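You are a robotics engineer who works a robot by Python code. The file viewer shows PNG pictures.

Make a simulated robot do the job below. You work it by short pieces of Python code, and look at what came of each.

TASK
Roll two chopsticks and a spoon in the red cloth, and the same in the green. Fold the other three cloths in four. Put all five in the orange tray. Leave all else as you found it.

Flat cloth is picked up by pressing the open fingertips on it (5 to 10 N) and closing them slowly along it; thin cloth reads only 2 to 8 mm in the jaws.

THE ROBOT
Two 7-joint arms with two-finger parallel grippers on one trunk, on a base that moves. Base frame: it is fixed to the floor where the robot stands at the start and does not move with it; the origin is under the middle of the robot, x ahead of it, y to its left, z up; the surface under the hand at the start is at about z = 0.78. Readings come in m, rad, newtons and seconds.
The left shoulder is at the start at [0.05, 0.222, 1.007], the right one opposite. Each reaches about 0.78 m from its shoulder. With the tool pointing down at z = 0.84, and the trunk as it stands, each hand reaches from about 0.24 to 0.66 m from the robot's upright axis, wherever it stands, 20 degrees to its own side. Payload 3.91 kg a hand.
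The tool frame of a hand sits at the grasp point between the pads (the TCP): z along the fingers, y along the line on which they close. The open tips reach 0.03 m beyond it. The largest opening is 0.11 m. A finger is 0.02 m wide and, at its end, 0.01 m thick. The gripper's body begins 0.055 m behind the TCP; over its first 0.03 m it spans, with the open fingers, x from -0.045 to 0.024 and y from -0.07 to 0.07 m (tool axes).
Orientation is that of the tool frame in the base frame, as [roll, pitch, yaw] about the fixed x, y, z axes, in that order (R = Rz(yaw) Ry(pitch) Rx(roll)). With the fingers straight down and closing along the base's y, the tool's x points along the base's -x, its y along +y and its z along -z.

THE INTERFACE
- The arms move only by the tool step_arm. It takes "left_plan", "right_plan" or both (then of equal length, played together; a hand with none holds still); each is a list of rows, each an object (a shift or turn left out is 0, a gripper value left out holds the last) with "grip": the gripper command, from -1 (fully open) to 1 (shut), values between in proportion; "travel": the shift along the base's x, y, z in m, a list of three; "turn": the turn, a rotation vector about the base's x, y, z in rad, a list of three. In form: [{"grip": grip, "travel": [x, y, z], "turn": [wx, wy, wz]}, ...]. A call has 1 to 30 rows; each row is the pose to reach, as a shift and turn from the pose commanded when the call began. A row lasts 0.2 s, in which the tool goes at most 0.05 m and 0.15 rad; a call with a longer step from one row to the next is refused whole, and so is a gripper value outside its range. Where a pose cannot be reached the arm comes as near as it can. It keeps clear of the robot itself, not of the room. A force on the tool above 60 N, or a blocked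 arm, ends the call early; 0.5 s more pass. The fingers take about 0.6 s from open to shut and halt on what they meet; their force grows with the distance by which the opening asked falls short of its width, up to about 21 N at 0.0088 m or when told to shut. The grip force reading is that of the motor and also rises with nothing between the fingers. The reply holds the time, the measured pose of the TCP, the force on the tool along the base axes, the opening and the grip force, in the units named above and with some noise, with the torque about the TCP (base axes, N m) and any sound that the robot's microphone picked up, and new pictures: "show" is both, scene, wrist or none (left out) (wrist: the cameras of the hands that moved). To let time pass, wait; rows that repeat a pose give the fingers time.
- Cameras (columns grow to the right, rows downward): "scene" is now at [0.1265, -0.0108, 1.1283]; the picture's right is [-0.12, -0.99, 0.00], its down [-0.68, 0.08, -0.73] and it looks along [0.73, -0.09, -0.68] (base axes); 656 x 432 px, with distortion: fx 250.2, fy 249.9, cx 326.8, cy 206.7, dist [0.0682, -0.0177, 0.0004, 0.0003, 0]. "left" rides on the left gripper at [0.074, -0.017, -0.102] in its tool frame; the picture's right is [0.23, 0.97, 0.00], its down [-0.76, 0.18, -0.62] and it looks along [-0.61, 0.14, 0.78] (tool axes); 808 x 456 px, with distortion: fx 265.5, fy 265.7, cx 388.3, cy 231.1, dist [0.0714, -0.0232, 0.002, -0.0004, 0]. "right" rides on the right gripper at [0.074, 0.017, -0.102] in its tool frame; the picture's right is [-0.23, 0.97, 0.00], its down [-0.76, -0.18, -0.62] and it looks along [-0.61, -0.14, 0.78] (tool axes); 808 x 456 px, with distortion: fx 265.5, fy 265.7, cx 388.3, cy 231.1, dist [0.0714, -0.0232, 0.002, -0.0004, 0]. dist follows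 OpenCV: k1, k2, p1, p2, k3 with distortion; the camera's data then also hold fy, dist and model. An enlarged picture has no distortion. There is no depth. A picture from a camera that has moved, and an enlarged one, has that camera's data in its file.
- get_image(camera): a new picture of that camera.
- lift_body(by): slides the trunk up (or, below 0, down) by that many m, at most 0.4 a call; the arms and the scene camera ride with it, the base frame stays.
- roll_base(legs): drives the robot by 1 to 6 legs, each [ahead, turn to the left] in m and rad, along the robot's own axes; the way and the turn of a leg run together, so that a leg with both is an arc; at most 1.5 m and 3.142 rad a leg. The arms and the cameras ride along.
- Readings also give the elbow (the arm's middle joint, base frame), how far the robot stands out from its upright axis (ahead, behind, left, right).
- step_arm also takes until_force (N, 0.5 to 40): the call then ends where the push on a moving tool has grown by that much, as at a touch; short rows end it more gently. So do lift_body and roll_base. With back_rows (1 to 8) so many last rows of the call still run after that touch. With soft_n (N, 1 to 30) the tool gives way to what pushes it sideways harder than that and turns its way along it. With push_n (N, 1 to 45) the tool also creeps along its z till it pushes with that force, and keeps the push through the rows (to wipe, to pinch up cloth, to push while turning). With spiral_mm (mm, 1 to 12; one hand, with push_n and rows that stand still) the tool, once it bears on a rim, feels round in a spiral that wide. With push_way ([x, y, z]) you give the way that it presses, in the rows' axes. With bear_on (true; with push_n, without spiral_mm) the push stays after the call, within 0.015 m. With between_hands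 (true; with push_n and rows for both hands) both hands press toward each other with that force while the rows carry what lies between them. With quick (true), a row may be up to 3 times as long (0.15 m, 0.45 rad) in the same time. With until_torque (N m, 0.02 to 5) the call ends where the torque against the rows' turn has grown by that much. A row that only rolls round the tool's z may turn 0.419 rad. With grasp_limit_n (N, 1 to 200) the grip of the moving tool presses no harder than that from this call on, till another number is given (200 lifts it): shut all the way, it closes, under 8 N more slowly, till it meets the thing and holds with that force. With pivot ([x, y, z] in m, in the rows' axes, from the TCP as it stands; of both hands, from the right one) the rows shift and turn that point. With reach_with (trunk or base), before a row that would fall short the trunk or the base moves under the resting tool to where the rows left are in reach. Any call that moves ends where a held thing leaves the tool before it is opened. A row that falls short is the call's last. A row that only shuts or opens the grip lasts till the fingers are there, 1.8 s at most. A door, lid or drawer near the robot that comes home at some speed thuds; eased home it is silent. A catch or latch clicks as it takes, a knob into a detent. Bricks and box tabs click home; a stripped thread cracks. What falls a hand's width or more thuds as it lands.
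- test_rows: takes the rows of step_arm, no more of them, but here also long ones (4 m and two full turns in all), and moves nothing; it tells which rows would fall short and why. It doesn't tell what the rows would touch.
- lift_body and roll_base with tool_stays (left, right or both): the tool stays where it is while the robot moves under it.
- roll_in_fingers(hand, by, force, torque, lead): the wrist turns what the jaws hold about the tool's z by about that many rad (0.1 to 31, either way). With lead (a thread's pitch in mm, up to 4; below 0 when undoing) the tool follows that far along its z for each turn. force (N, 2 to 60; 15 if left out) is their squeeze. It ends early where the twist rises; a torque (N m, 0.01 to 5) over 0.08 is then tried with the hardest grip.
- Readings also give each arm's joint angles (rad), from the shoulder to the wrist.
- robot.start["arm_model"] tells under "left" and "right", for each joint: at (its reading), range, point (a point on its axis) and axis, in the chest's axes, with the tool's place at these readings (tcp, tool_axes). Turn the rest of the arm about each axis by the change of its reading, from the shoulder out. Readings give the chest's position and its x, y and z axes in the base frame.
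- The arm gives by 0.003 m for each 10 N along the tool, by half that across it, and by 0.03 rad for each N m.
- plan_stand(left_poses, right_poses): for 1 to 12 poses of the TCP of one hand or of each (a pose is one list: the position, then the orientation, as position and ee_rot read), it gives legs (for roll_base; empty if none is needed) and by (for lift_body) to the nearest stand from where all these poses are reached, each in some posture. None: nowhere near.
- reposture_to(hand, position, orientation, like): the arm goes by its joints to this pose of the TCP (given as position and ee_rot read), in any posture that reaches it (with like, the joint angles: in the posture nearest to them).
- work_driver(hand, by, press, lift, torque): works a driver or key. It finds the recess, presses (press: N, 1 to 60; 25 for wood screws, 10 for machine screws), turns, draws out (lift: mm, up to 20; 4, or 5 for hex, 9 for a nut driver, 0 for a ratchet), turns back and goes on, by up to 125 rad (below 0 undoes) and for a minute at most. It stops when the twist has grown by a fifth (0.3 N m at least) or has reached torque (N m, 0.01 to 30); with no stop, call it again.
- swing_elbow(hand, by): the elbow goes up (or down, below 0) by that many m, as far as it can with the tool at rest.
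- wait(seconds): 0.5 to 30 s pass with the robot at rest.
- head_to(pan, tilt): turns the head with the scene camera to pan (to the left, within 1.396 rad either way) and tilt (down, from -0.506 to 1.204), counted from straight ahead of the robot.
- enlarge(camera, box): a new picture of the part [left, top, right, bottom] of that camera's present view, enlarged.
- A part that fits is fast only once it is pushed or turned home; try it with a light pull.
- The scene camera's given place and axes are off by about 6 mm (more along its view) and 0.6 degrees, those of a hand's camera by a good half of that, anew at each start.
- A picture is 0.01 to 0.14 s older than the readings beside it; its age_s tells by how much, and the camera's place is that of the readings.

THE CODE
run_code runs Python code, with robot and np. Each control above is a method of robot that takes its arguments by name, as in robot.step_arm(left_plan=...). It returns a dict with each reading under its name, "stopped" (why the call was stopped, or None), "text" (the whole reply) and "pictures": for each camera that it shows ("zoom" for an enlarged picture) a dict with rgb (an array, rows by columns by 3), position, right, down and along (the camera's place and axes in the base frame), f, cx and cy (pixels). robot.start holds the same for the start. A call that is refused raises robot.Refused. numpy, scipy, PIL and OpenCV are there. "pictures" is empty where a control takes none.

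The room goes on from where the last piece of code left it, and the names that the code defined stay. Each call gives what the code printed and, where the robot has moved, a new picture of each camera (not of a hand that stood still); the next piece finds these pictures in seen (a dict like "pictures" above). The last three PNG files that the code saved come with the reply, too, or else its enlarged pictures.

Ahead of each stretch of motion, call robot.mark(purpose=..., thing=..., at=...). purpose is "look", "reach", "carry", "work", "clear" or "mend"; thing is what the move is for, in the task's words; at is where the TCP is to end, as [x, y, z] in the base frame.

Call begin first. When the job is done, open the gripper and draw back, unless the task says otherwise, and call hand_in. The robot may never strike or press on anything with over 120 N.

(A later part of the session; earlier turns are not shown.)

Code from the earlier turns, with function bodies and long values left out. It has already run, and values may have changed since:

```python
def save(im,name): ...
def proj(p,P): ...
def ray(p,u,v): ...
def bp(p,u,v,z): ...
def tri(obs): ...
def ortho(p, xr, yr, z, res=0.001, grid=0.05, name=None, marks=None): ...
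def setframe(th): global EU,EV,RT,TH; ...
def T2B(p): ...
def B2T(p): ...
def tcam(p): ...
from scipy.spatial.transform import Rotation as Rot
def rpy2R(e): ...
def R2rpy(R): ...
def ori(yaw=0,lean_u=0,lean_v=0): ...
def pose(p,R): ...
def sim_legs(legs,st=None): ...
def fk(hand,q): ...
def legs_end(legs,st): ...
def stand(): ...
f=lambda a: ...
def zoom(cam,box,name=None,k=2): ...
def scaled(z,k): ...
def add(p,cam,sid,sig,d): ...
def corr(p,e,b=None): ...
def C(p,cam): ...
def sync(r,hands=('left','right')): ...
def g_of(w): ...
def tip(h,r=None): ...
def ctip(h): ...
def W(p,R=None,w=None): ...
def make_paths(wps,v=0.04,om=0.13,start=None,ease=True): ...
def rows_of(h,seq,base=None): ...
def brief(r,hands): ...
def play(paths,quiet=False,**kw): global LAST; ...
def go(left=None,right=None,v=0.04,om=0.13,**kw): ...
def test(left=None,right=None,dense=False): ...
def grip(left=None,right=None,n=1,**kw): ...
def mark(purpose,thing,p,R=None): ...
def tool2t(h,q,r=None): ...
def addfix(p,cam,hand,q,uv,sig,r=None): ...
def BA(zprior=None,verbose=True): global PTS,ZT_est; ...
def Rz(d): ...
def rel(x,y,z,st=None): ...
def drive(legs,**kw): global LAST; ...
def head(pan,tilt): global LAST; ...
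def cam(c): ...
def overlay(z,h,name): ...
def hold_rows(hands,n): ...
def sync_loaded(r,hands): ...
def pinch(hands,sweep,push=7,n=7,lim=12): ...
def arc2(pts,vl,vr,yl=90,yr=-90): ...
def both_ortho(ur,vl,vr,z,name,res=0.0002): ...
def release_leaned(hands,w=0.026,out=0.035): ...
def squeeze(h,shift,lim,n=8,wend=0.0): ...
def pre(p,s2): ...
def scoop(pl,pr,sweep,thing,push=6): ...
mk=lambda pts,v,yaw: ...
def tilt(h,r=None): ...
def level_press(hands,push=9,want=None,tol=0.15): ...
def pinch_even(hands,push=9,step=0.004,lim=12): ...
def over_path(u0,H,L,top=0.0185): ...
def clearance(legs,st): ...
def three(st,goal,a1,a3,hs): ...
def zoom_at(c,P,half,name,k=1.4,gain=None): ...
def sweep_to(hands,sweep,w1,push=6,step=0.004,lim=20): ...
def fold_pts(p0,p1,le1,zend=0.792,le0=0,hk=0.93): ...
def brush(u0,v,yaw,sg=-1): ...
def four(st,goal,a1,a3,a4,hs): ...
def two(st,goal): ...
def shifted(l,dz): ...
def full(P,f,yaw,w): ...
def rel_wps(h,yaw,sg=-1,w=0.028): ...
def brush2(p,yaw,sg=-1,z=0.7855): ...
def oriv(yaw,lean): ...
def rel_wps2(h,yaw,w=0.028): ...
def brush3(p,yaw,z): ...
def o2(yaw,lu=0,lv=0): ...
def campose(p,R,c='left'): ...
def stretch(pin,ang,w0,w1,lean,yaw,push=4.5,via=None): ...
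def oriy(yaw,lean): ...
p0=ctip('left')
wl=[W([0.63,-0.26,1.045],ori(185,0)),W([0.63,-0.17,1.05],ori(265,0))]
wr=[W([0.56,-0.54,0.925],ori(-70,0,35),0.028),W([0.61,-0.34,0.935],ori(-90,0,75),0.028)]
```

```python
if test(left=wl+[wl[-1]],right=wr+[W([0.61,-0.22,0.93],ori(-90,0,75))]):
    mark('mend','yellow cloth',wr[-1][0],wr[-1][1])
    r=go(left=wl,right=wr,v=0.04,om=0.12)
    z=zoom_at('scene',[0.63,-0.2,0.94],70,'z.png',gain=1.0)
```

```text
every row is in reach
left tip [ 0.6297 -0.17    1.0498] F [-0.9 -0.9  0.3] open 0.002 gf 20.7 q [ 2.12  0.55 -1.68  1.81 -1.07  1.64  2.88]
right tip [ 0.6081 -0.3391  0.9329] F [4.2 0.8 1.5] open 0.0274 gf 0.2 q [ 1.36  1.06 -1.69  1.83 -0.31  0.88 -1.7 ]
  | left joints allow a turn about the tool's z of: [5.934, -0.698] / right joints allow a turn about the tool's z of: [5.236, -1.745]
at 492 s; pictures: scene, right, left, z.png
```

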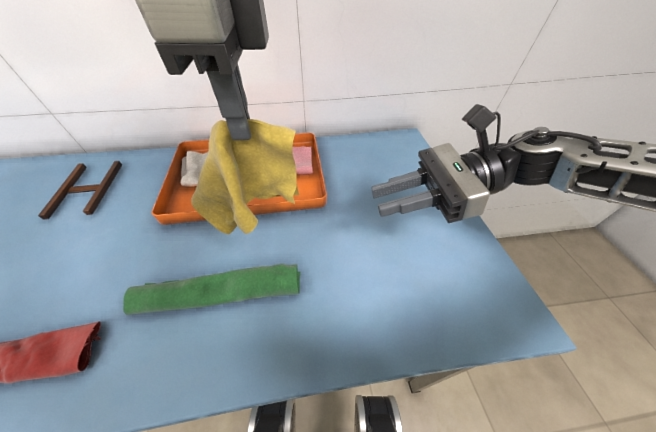

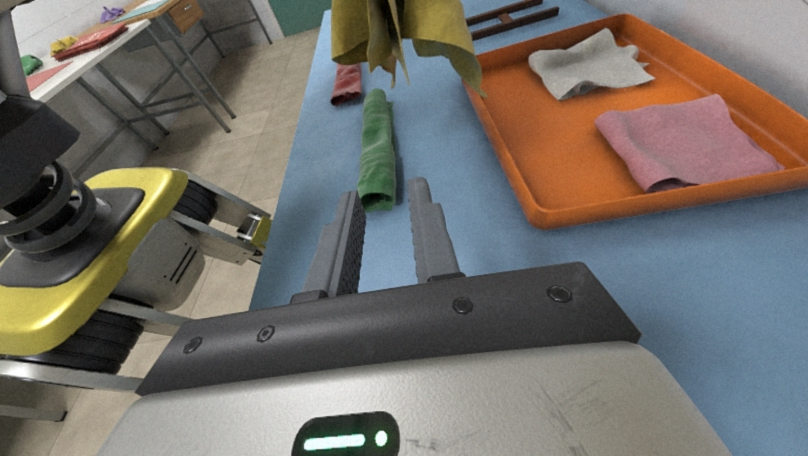

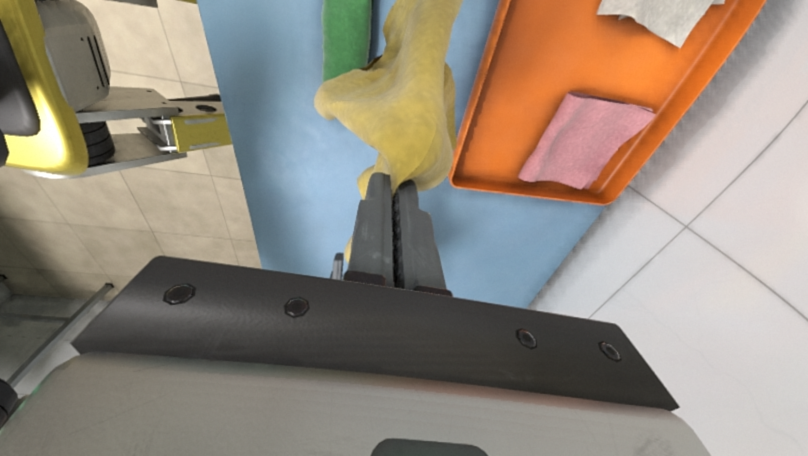

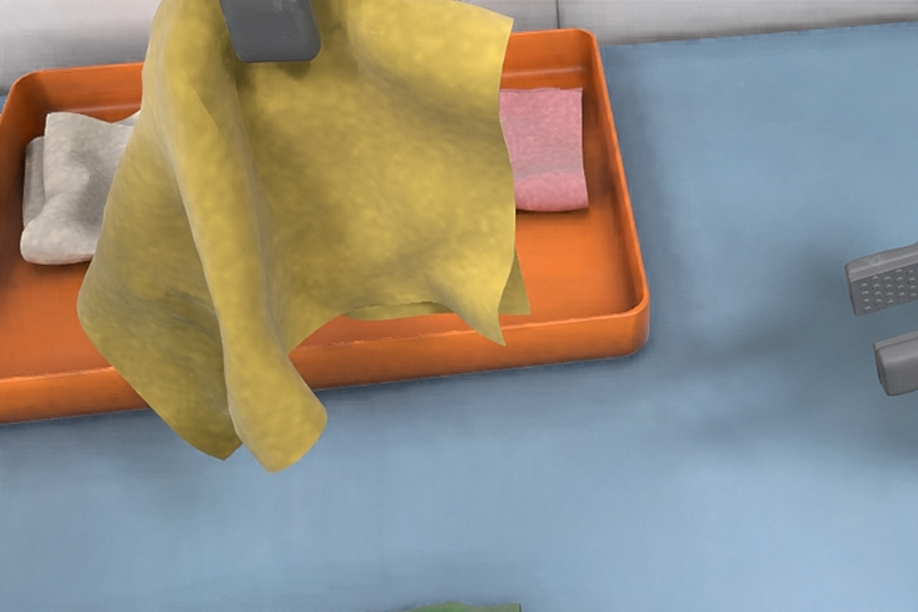

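```python
zb=zoom('right',[310,0,500,107],None,1.2); save(255*(zb['rgb']/255.)**0.7,'zb.png')
```

```text
at 494 s; pictures: zb.png
```

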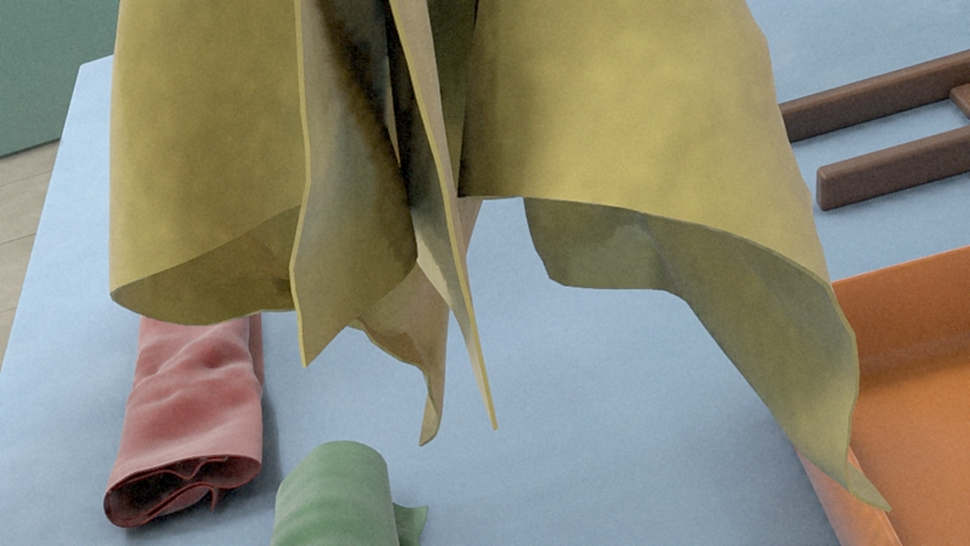

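```python
z=zoom_at('scene',[0.63,-0.2,0.94],70,'z.png',gain=1.0)
zs=C(z,'scene'); zr=C(zb,'right')
for nm,(a_,b_) in {'front':((504,345),(303,367)),'back':((529,314),(497,430)),'front edge':((513,250),(304,170)),'Tfront':((223,461),(422,446))}.items():
    print(nm,[np.round(x,4) for x in tri([(zs,*a_),(zr,*b_)])])
```

```text
front [array([ 0.604 , -0.2151,  0.948 ]), array([0.0007, 0.0007])]
back [array([ 0.6312, -0.2238,  0.9341]), array([0.0017, 0.0017])]
front edge [array([ 0.6137, -0.2221,  0.9771]), array([0.0018, 0.0018])]
Tfront [array([ 0.6175, -0.1082,  0.883 ]), array([0.0019, 0.0019])]
at 494 s; pictures: z.png
```

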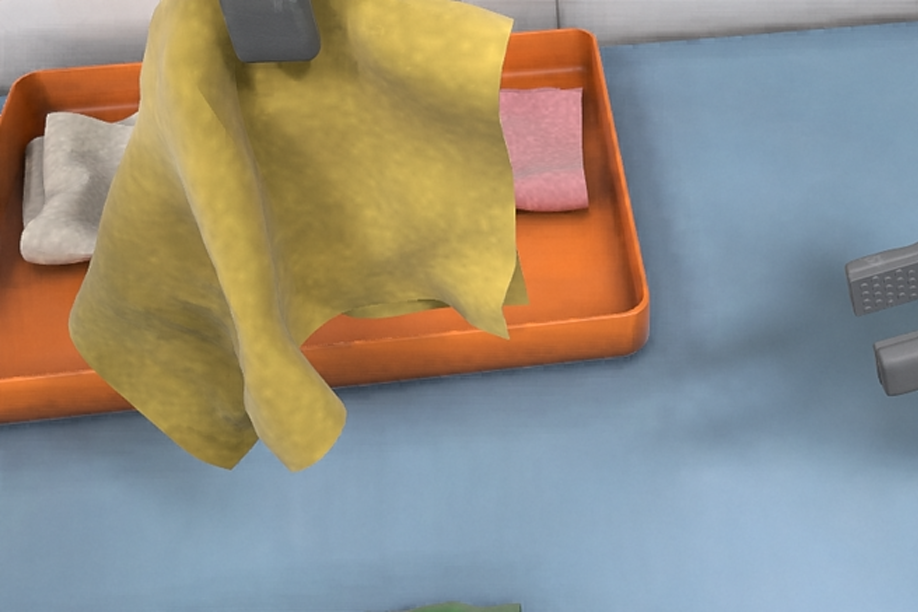

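```python
r=go(right=[W([0.607,-0.285,0.978],ori(-90,0,75),0.028),W([0.607,-0.243,0.977],ori(-90,0,75))],v=[0.03,0.02])
zb=zoom('right',[270,40,490,230],None,1.2); save(255*(zb['rgb']/255.)**0.7,'zb.png')
z=zoom_at('scene',[0.61,-0.22,0.96],35,'z.png',gain=1.0)
```

```text
right tip [ 0.6055 -0.2424  0.9747] F [1.6 1.5 2.8] open 0.0274 gf 0.2 q [ 1.47  0.87 -1.7   1.96 -0.36  0.6  -1.48]
  | right joints allow a turn about the tool's z of: [5.411, -2.094]
at 495 s; pictures: scene, right, zb.png, z.png
```

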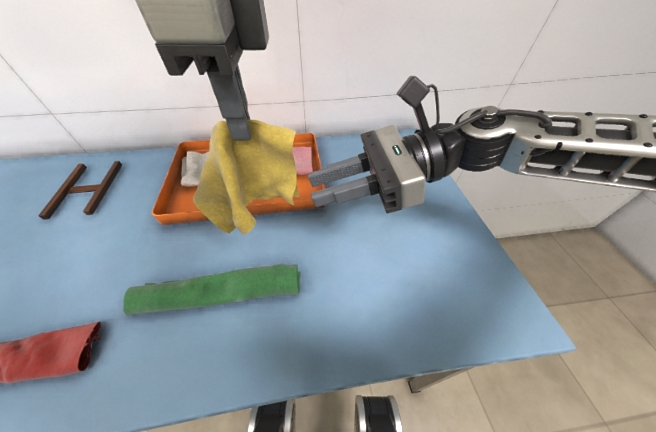

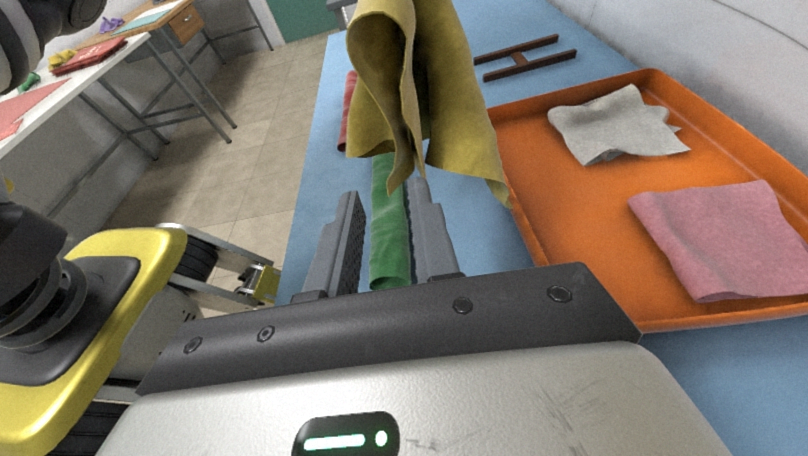

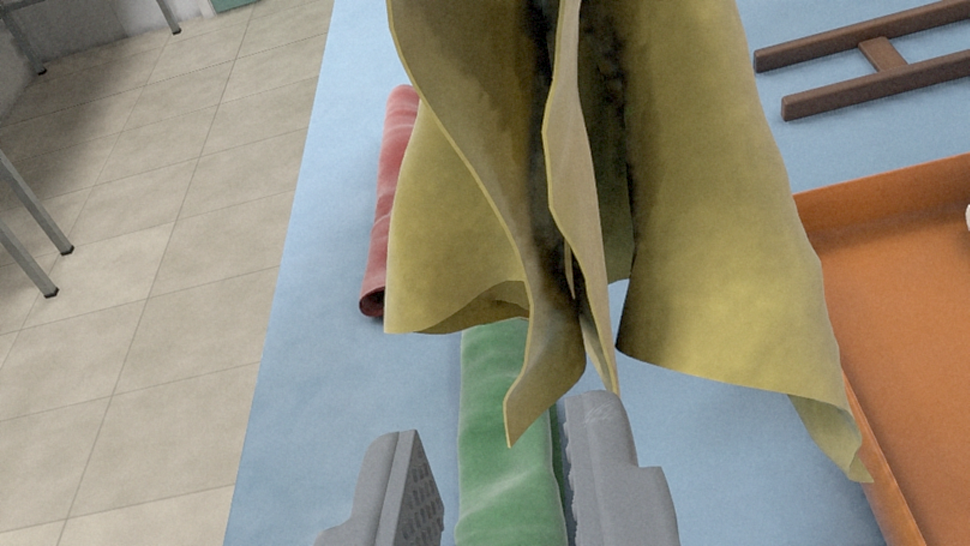

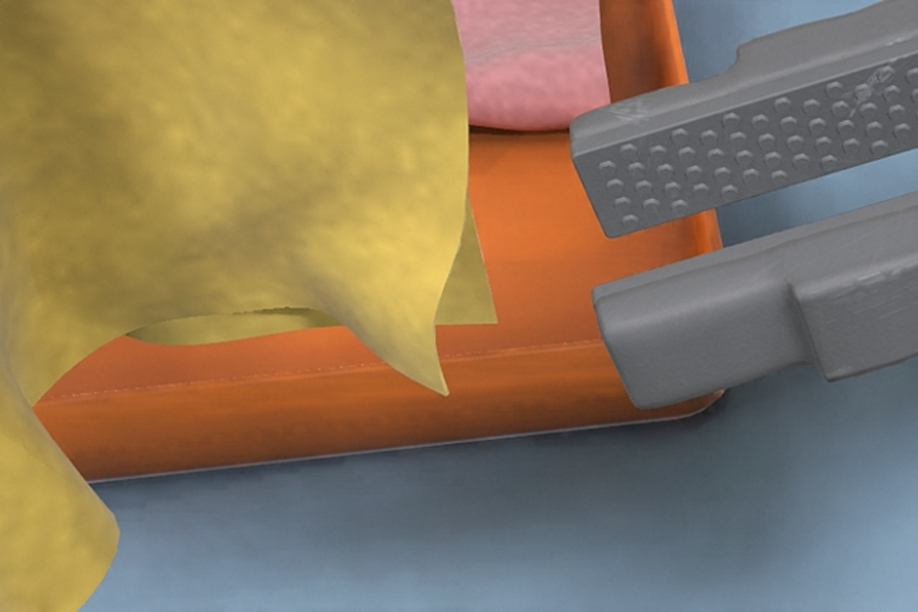

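```python
zs=C(z,'scene'); zr=C(zb,'right')
print('front',tri([(zs,447,395),(zr,509,447)]))
print('front2',tri([(zs,436,322),(zr,504,403)]))
for nm,pts in {'F':[(504,403),(522,372),(530,320),(523,270),(505,225)],'B':[(616,392),(600,340),(583,290),(565,235),(550,200)]}.items():
    for px in pts:
        d=ray(zr,*px); o=zr['position']; 
        print(nm,px,(o+d*(-0.220-o[1])/d[1]).round(4))
```

```text
front (array([ 0.6025195 , -0.21564255,  0.948924  ]), array([0.0003, 0.0003]))
front2 (array([ 0.60485064, -0.21564678,  0.96340013]), array([0.0001, 0.0001]))
F (504, 403) [ 0.6055 -0.22    0.9672]
F (522, 372) [ 0.6112 -0.22    0.9746]
F (530, 320) [ 0.6155 -0.22    0.987 ]
F (523, 270) [ 0.6165 -0.22    0.9983]
F (505, 225) [ 0.6153 -0.22    1.0079]
B (616, 392) [ 0.6299 -0.22    0.9635]
B (600, 340) [ 0.6284 -0.22    0.9784]
B (583, 290) [ 0.6268 -0.22    0.991 ]
B (565, 235) [ 0.6254 -0.22    1.0033]
B (550, 200) [ 0.624  -0.22    1.0104]
at 495 s; pictures: none, as the robot has not moved
```

```python
R0=ori(-90,0,75); R1=RT@Rot.from_euler('z',-14,degrees=True).as_matrix()@RT.T@R0
r=go(right=[W([0.6025,-0.226,0.9695],R0),W([0.6035,-0.211,0.9655],R0),W([0.611,-0.191,0.961],R1)],v=[0.012,0.01,0.01],om=0.08,quiet=True)
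r=grip(right=0.0,n=1,grasp_limit_n=16)
zb=zoom('right',[270,80,490,270],None,1.2); save(255*(zb['rgb']/255.)**0.7,'zb.png')
z=zoom_at('scene',[0.61,-0.20,0.96],35,'z.png',gain=1.0)
```

```text
right tip [ 0.6091 -0.1908  0.9587] F [1.9 0.3 1.5] open 0.0017 gf 21.1 q [ 1.52  0.75 -1.85  2.13 -0.44  0.07 -1.35]
  | right joints allow a turn about the tool's z of: [6.109, -2.443]
at 498 s; pictures: scene, right, zb.png, z.png
```

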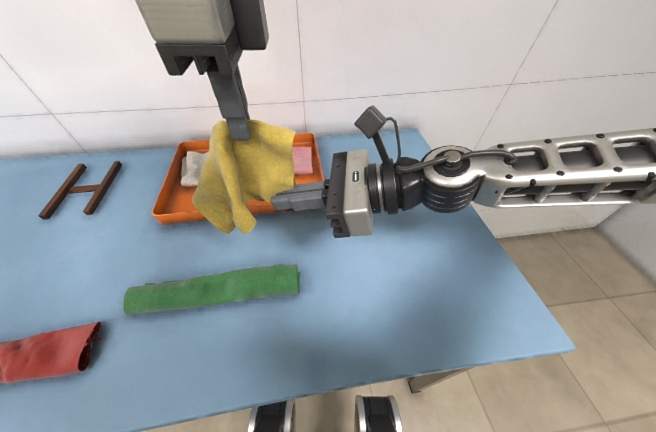

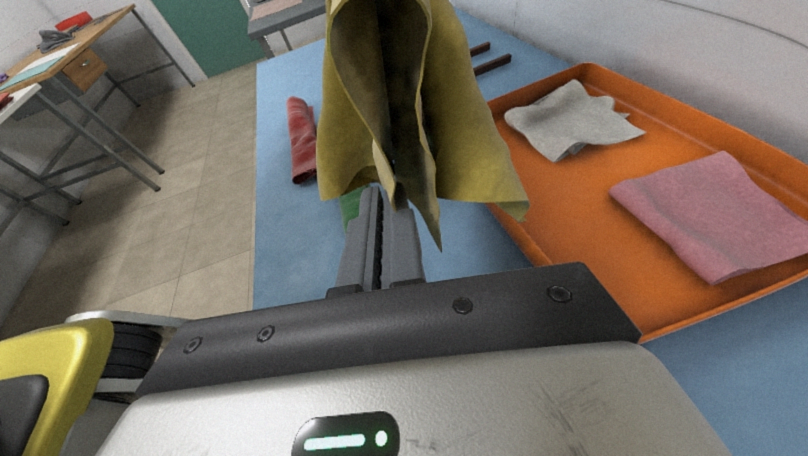

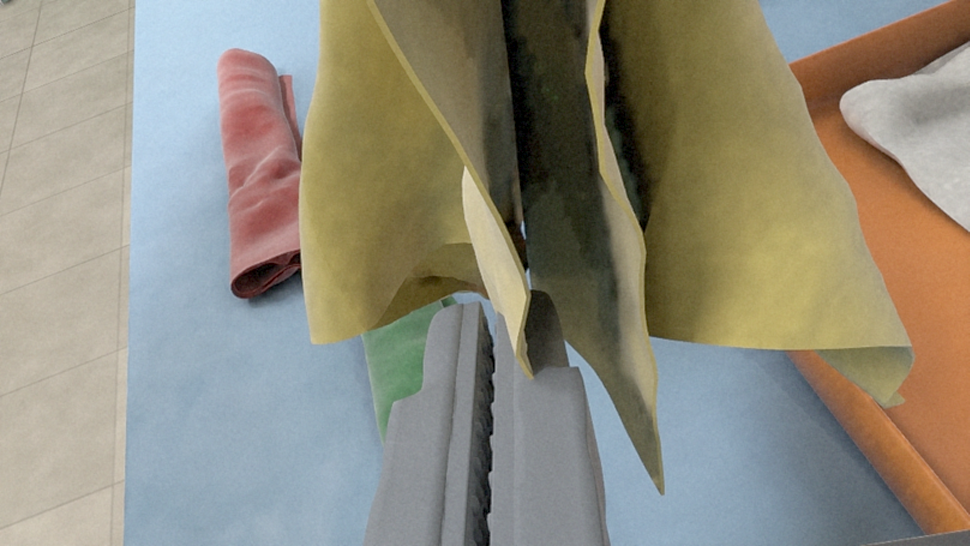

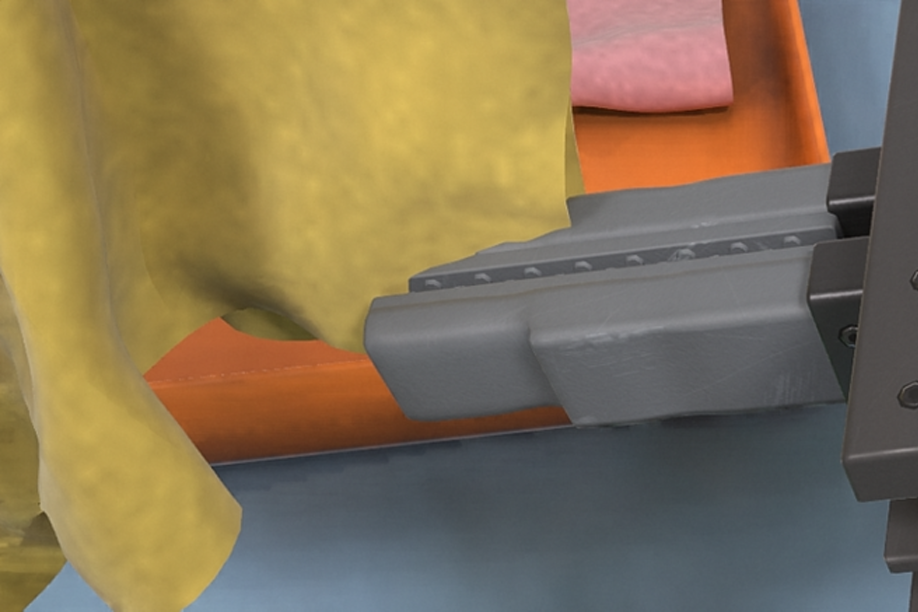

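```python
r=robot.wait(seconds=0.5); LAST=r; print(r['right_opening'],r['right_gripper_force'])
zb=zoom('right',[340,150,440,230],None,1.2); save(255*(zb['rgb']/255.)**0.7,'zb.png')
```

```text
0.0017 20.7
at 499 s; pictures: scene, zb.png
```

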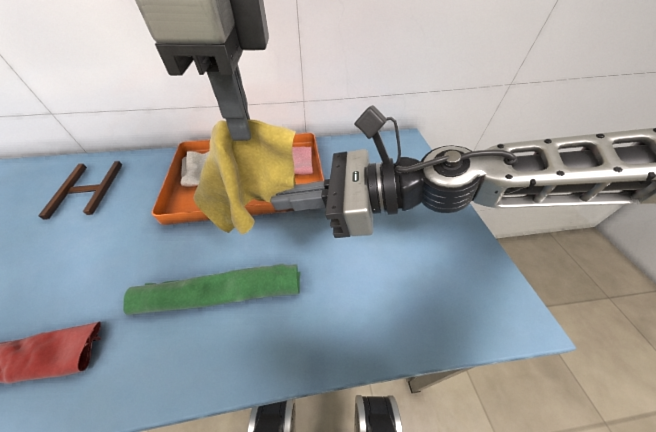

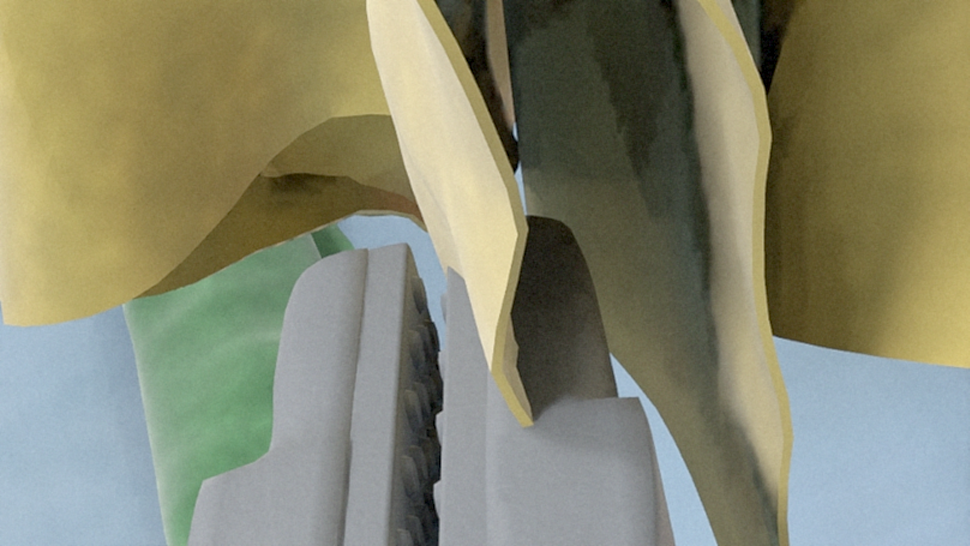

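```python
p=ctip('right')
r=go(right=[W(p+[-0.02,-0.05,0.008],R0)],v=0.015)
zb=zoom('right',[300,100,480,230],None,1.2); save(255*(zb['rgb']/255.)**0.7,'zb.png')
z=zoom_at('scene',[0.60,-0.22,0.96],35,'z.png',gain=1.0)
```

```text
right tip [ 0.5905 -0.2399  0.9684] F [5.2 4.9 6. ] open 0.0017 gf 20.9 q [ 1.43  0.89 -1.69  2.02 -0.41  0.57 -1.47]
  | right joints allow a turn about the tool's z of: [5.411, -2.094]
at 502 s; pictures: scene, right, zb.png, z.png
```

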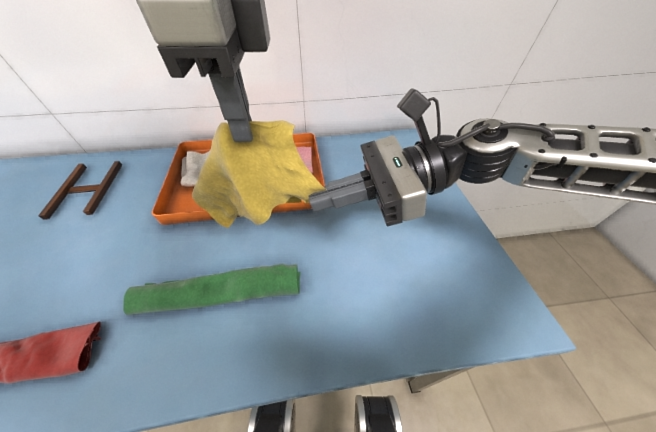

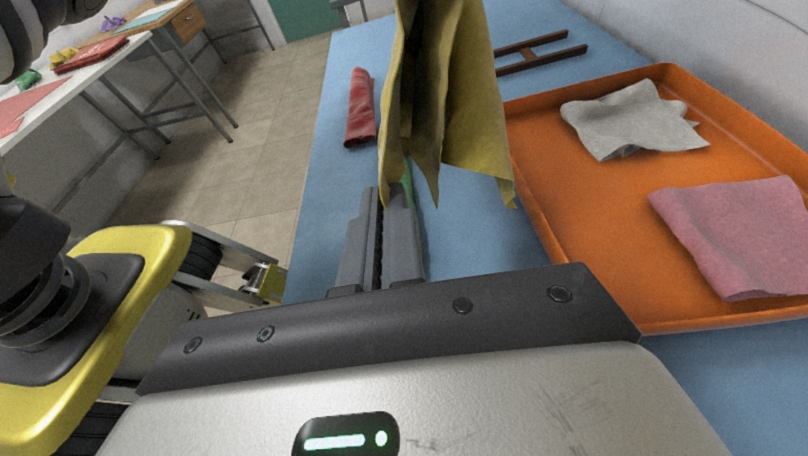

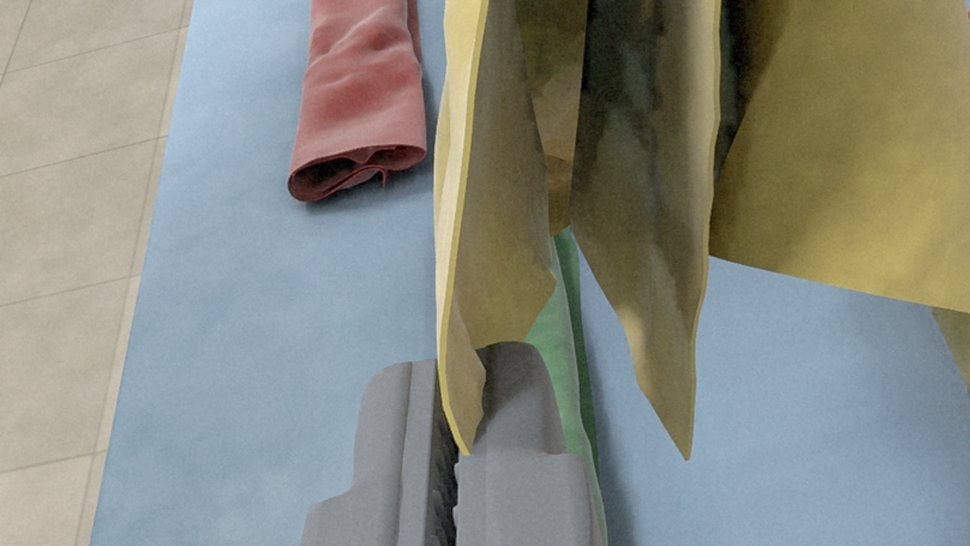

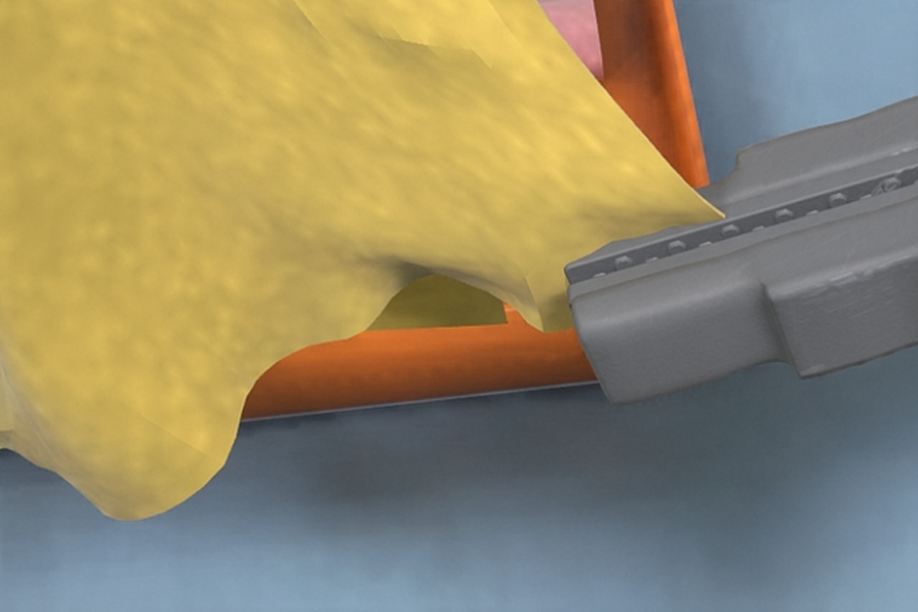

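```python
wl=[W([0.635,-0.20,1.045],ori(265)),W([0.65,-0.32,1.02],ori(262))]
wr=[W([0.60,-0.245,0.975],R0),W([0.62,-0.385,0.985],ori(-90,0,70))]
wl2=[W([0.65,-0.315,1.022],ori(262),0.03),W([0.64,-0.20,1.06],ori(215,0,-5)),W([0.62,-0.10,1.02],ori(150,0,-25))]
wr2=[W([0.62,-0.387,0.988]),W([0.62,-0.42,1.06],ori(-90,0,58)),W([0.62,-0.42,1.135],ori(-90,0,45))]
if test(left=wl+wl2,right=wr+wr2):
    mark('mend','yellow cloth',wr2[-1][0],wr2[-1][1])
    r=go(left=wl,right=wr,v=[0.02,0.035],quiet=True)
    r=go(left=wl2,right=wr2,v=[0.003,0.035,0.035])
    z=zoom_at('scene',[0.62,-0.40,0.95],110,'z.png',gain=1.0)
```

```text
every row is in reach
left tip [ 0.6198 -0.0999  1.02  ] F [-1.4  0.3  1.2] open 0.0302 gf 0.0 q [ 1.72  1.12 -1.32  2.12 -1.15  1.45  0.68]
right tip [ 0.6182 -0.4202  1.1334] F [ 3.6 -0.1  0.4] open 0.0017 gf 21.4 q [ 2.06  1.   -1.63  1.63 -0.61  1.46 -0.97]
  | left joints allow a turn about the tool's z of: [3.665, -2.269] / right joints allow a turn about the tool's z of: [4.363, -2.269]
at 509 s; pictures: scene, right, left, z.png
```

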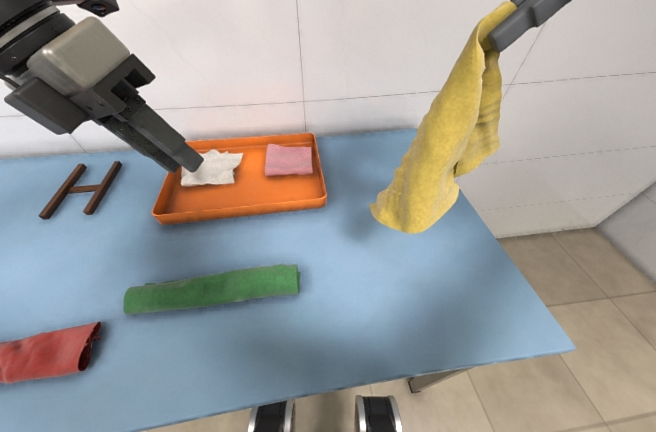

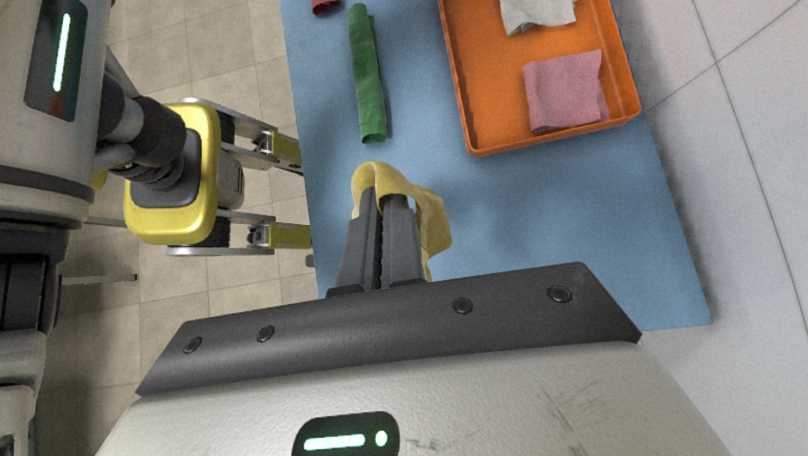

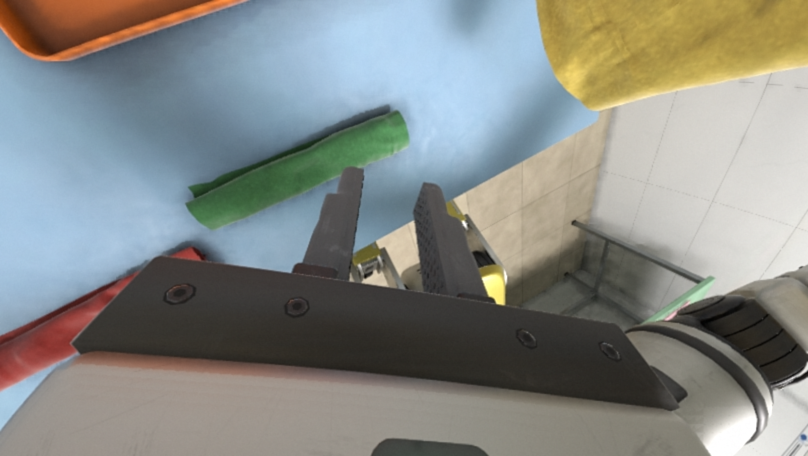

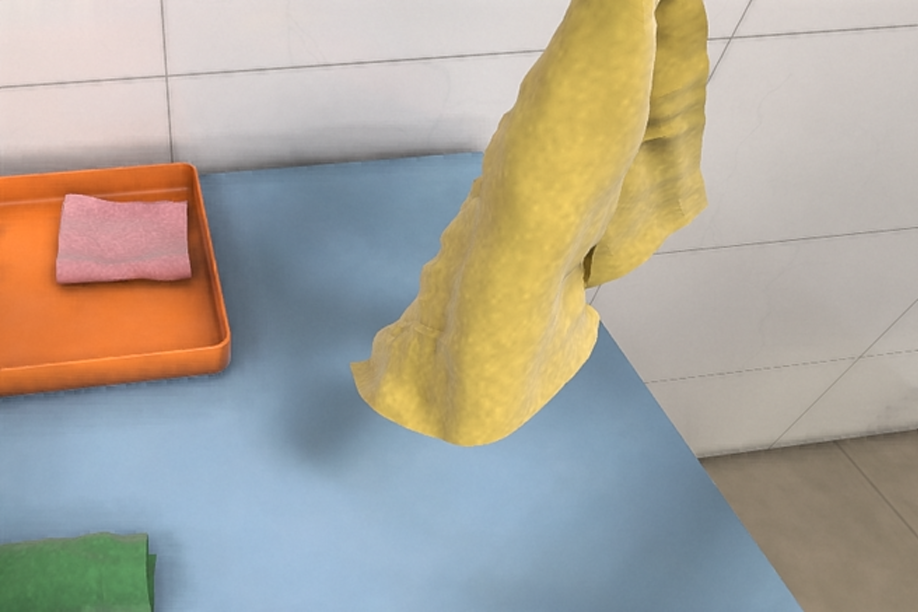

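```python
r=robot.wait(seconds=1.5); LAST=r
z=zoom('scene',[360,0,540,130],None,1.2); save(z['rgb'],'z.png')
z2=zoom('scene',[360,115,540,245],None,1.2); save(z2['rgb'],'z2.png')
zb=zoom('right',[300,140,500,290],None,1.2); save(255*(zb['rgb']/255.)**0.8,'zb.png')
```

```text
at 510 s; pictures: scene, z.png, z2.png, zb.png
```

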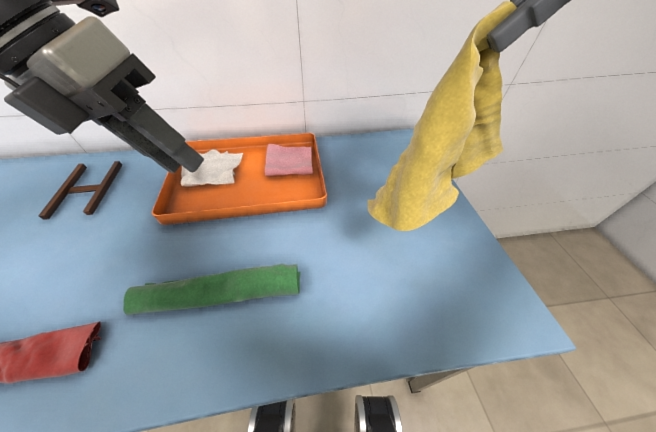

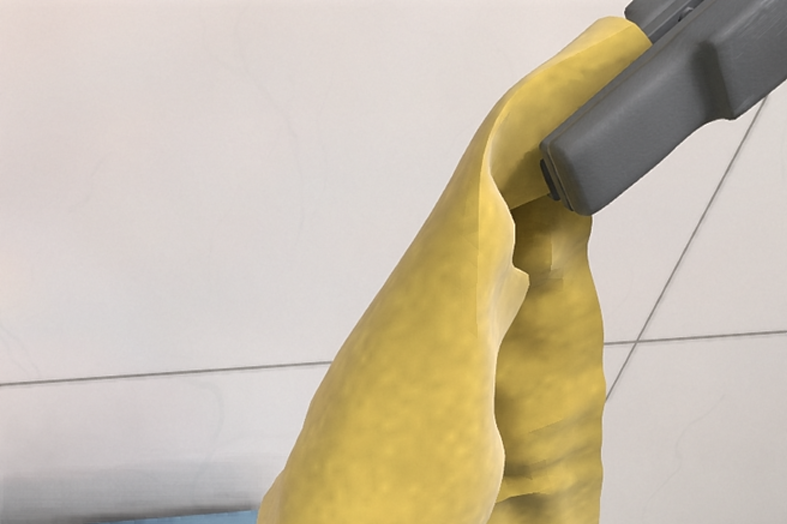

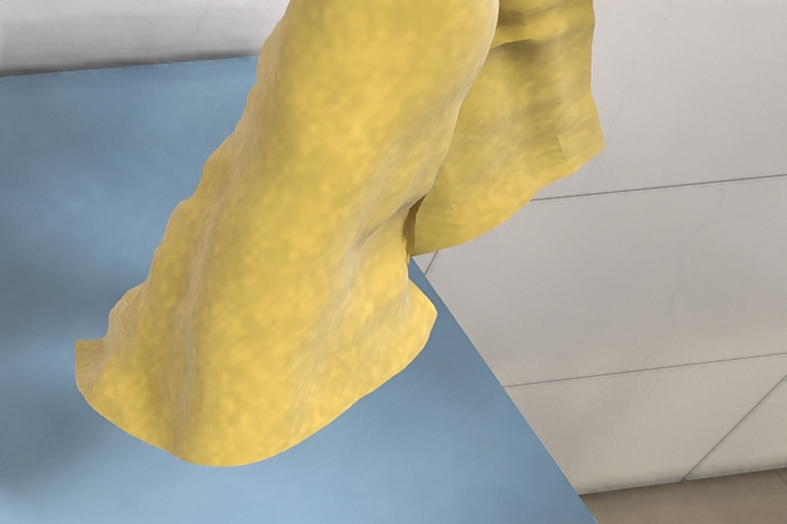

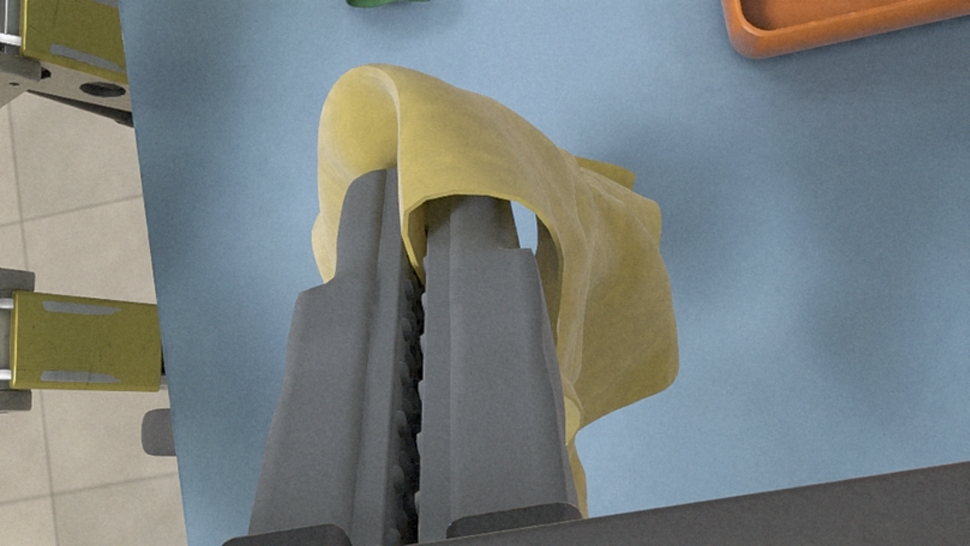

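```python
wl=[W([0.62,-0.13,0.97],ori(120,0,-50),0.04),W([0.62,-0.17,0.92],ori(90,0,-72),0.045)]
wr=[W([0.62,-0.43,1.14],ori(-90,0,5)),W([0.62,-0.43,1.14],ori(-90,0,-35))]
if test(left=wl,right=wr):
    mark('mend','yellow cloth',wl[-1][0],wl[-1][1])
    r=go(left=wl,right=wr,v=0.035,om=0.11)
    z=zoom_at('scene',[0.62,-0.40,0.97],110,'z.png',gain=1.0)
```

```text
every row is in reach
left tip [ 0.6199 -0.1701  0.9199] F [-0.9  0.9 -0.7] open 0.0431 gf 0.1 q [ 0.9   1.26 -1.24  2.11 -0.67  0.57 -1.37]
right tip [ 0.6183 -0.4297  1.1383] F [0.8 0.4 1.1] open 0.0017 gf 20.7 q [ 2.55  0.23 -2.13  1.57 -1.03  1.89 -0.77]
  | left joints allow a turn about the tool's z of: [1.92, -5.236] / right joints allow a turn about the tool's z of: [4.014, -2.269]
at 515 s; pictures: scene, right, left, z.png
```

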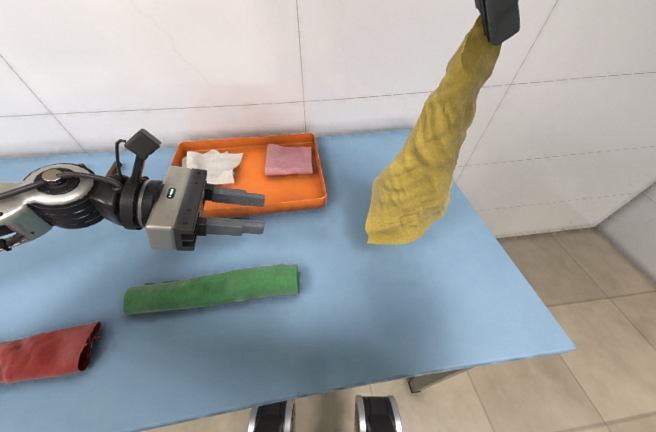

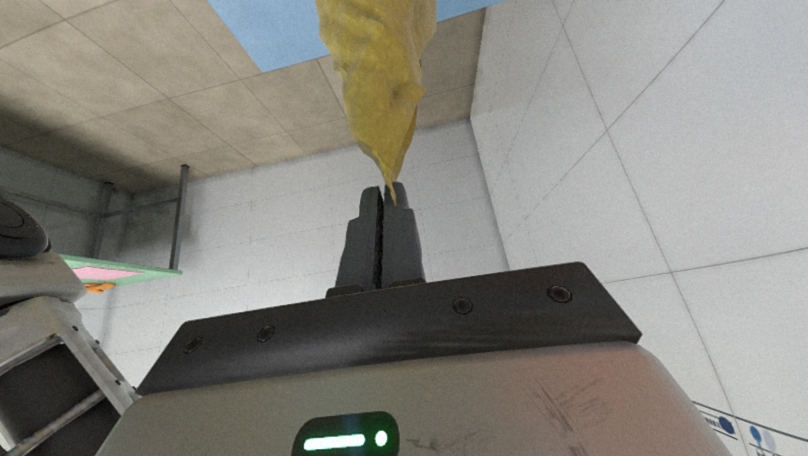

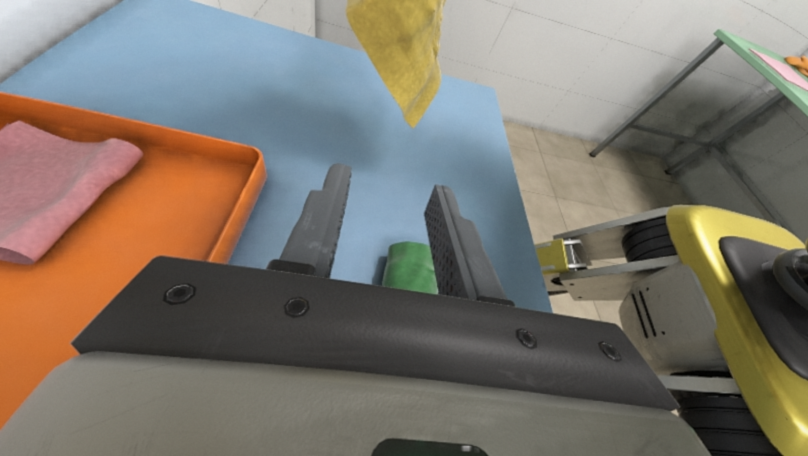

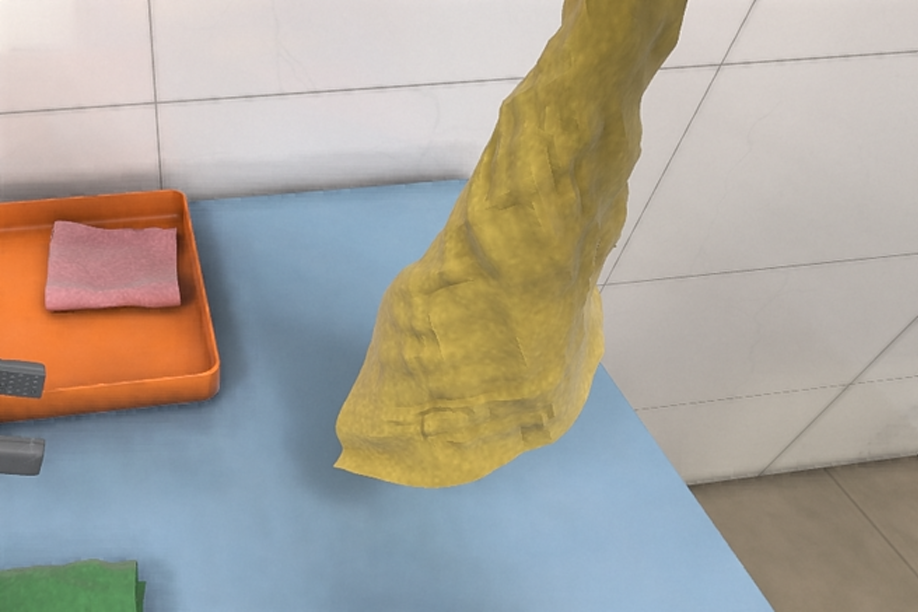

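```python
r=robot.wait(seconds=1.0); LAST=r; print(r['right_wrist_force'],r['right_opening'])
z=zoom('scene',[320,20,560,260],None,1.2); save(z['rgb'],'z.png')
za=zoom('left',[290,0,500,140],None,1.2); save(za['rgb'],'za.png')
zb=zoom('right',[260,0,520,220],None,1.2); save(255*(zb['rgb']/255.)**0.8,'zb.png')
```

```text
[1.1, 0.3, 1.2] 0.0017
at 520 s; pictures: scene, z.png, za.png, zb.png
```

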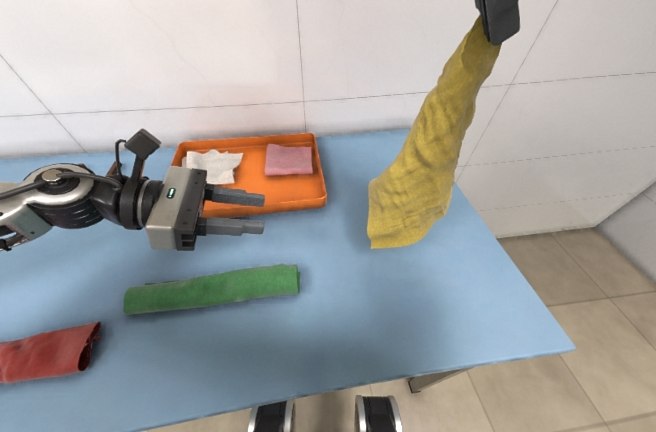

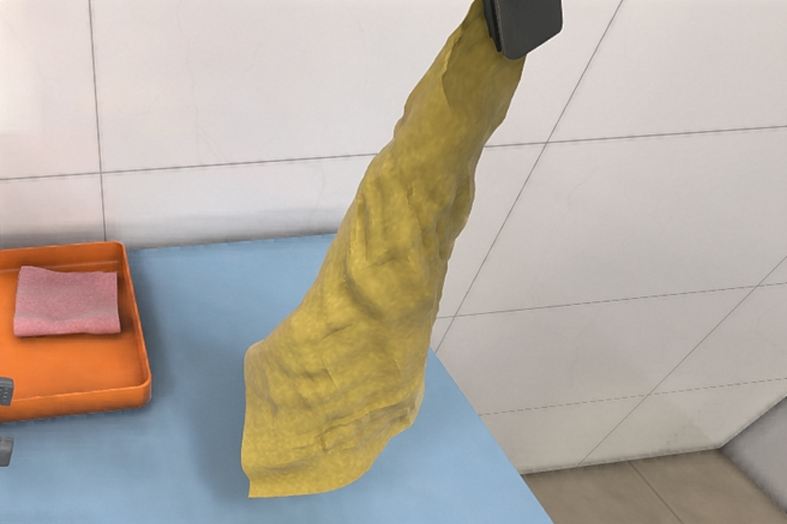

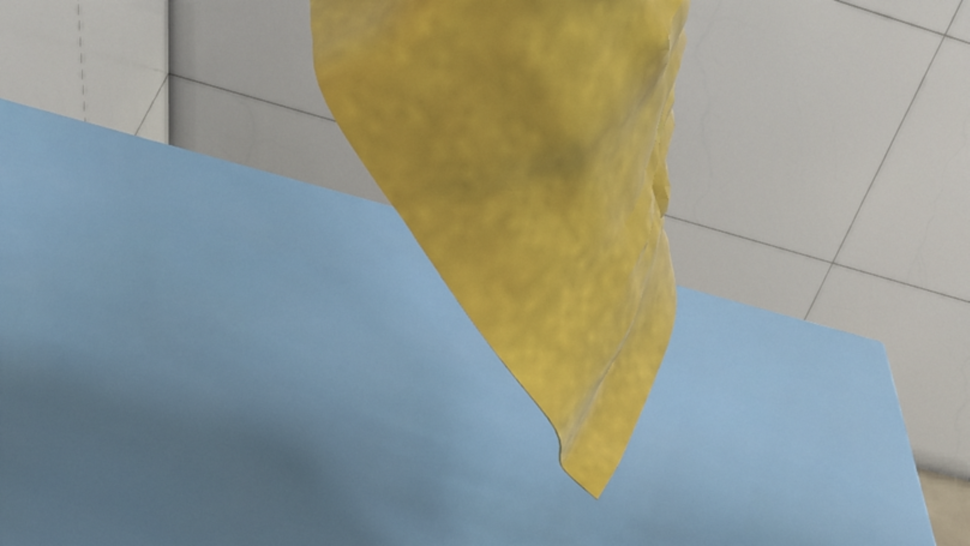

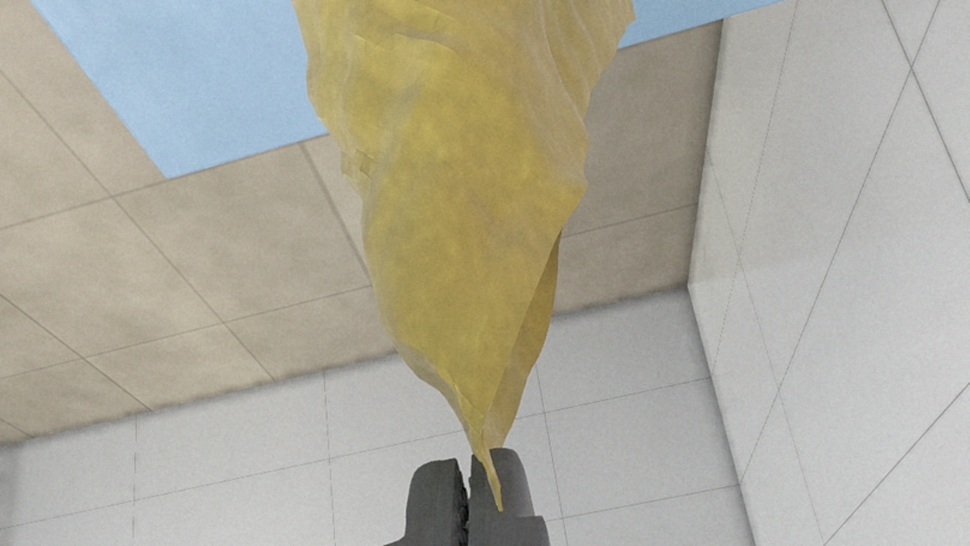

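```python
wr=[W([0.74,-0.49,1.142],ori(-90,12,-35)),W([0.825,-0.535,1.135],ori(-90,22,-32)),W([0.785,-0.515,1.07],ori(-90,20,-33)),W([0.69,-0.468,0.975],ori(-95,16,-34)),W([0.595,-0.418,0.89],ori(-120,10,-33)),W([0.51,-0.37,0.825],ori(-155,4,-28))]
wl=[W([0.63,-0.13,0.93],ori(80,0,-55)),W([0.65,-0.09,0.94],ori(60,0,-35)),W([0.66,-0.08,0.94],ori(45,0,-20)),W([0.67,-0.08,0.94],ori(30,0,-10)),W([0.68,-0.08,0.94],ori(20,0,-5)),W([0.68,-0.08,0.94],ori(15,0,0))]
if test(left=wl,right=wr):
    mark('mend','yellow cloth',wr[-1][0],wr[-1][1])
    r=go(left=wl,right=wr,v=[0.035,0.03,0.028,0.03,0.03,0.025],om=0.12)
    z=zoom_at('scene',[0.65,-0.44,0.80],85,'z.png',gain=1.0)
```

```text
every row is in reach
left tip [ 0.6797 -0.0804  0.9403] F [-0.2  1.2 -0.7] open 0.0431 gf 0.1 q [ 1.56  0.84 -1.38  1.9  -1.52  1.74 -1.66]
right tip [ 0.5083 -0.37    0.823 ] F [ 0.7  0.8 -0.4] open 0.0017 gf 20.6 q [ 1.92  0.1  -2.19  2.18 -1.54  1.39  1.39]
  | left joints allow a turn about the tool's z of: [1.222, -4.712] / right joints allow a turn about the tool's z of: [1.571, -4.363]
at 526 s; pictures: scene, right, left, z.png
```

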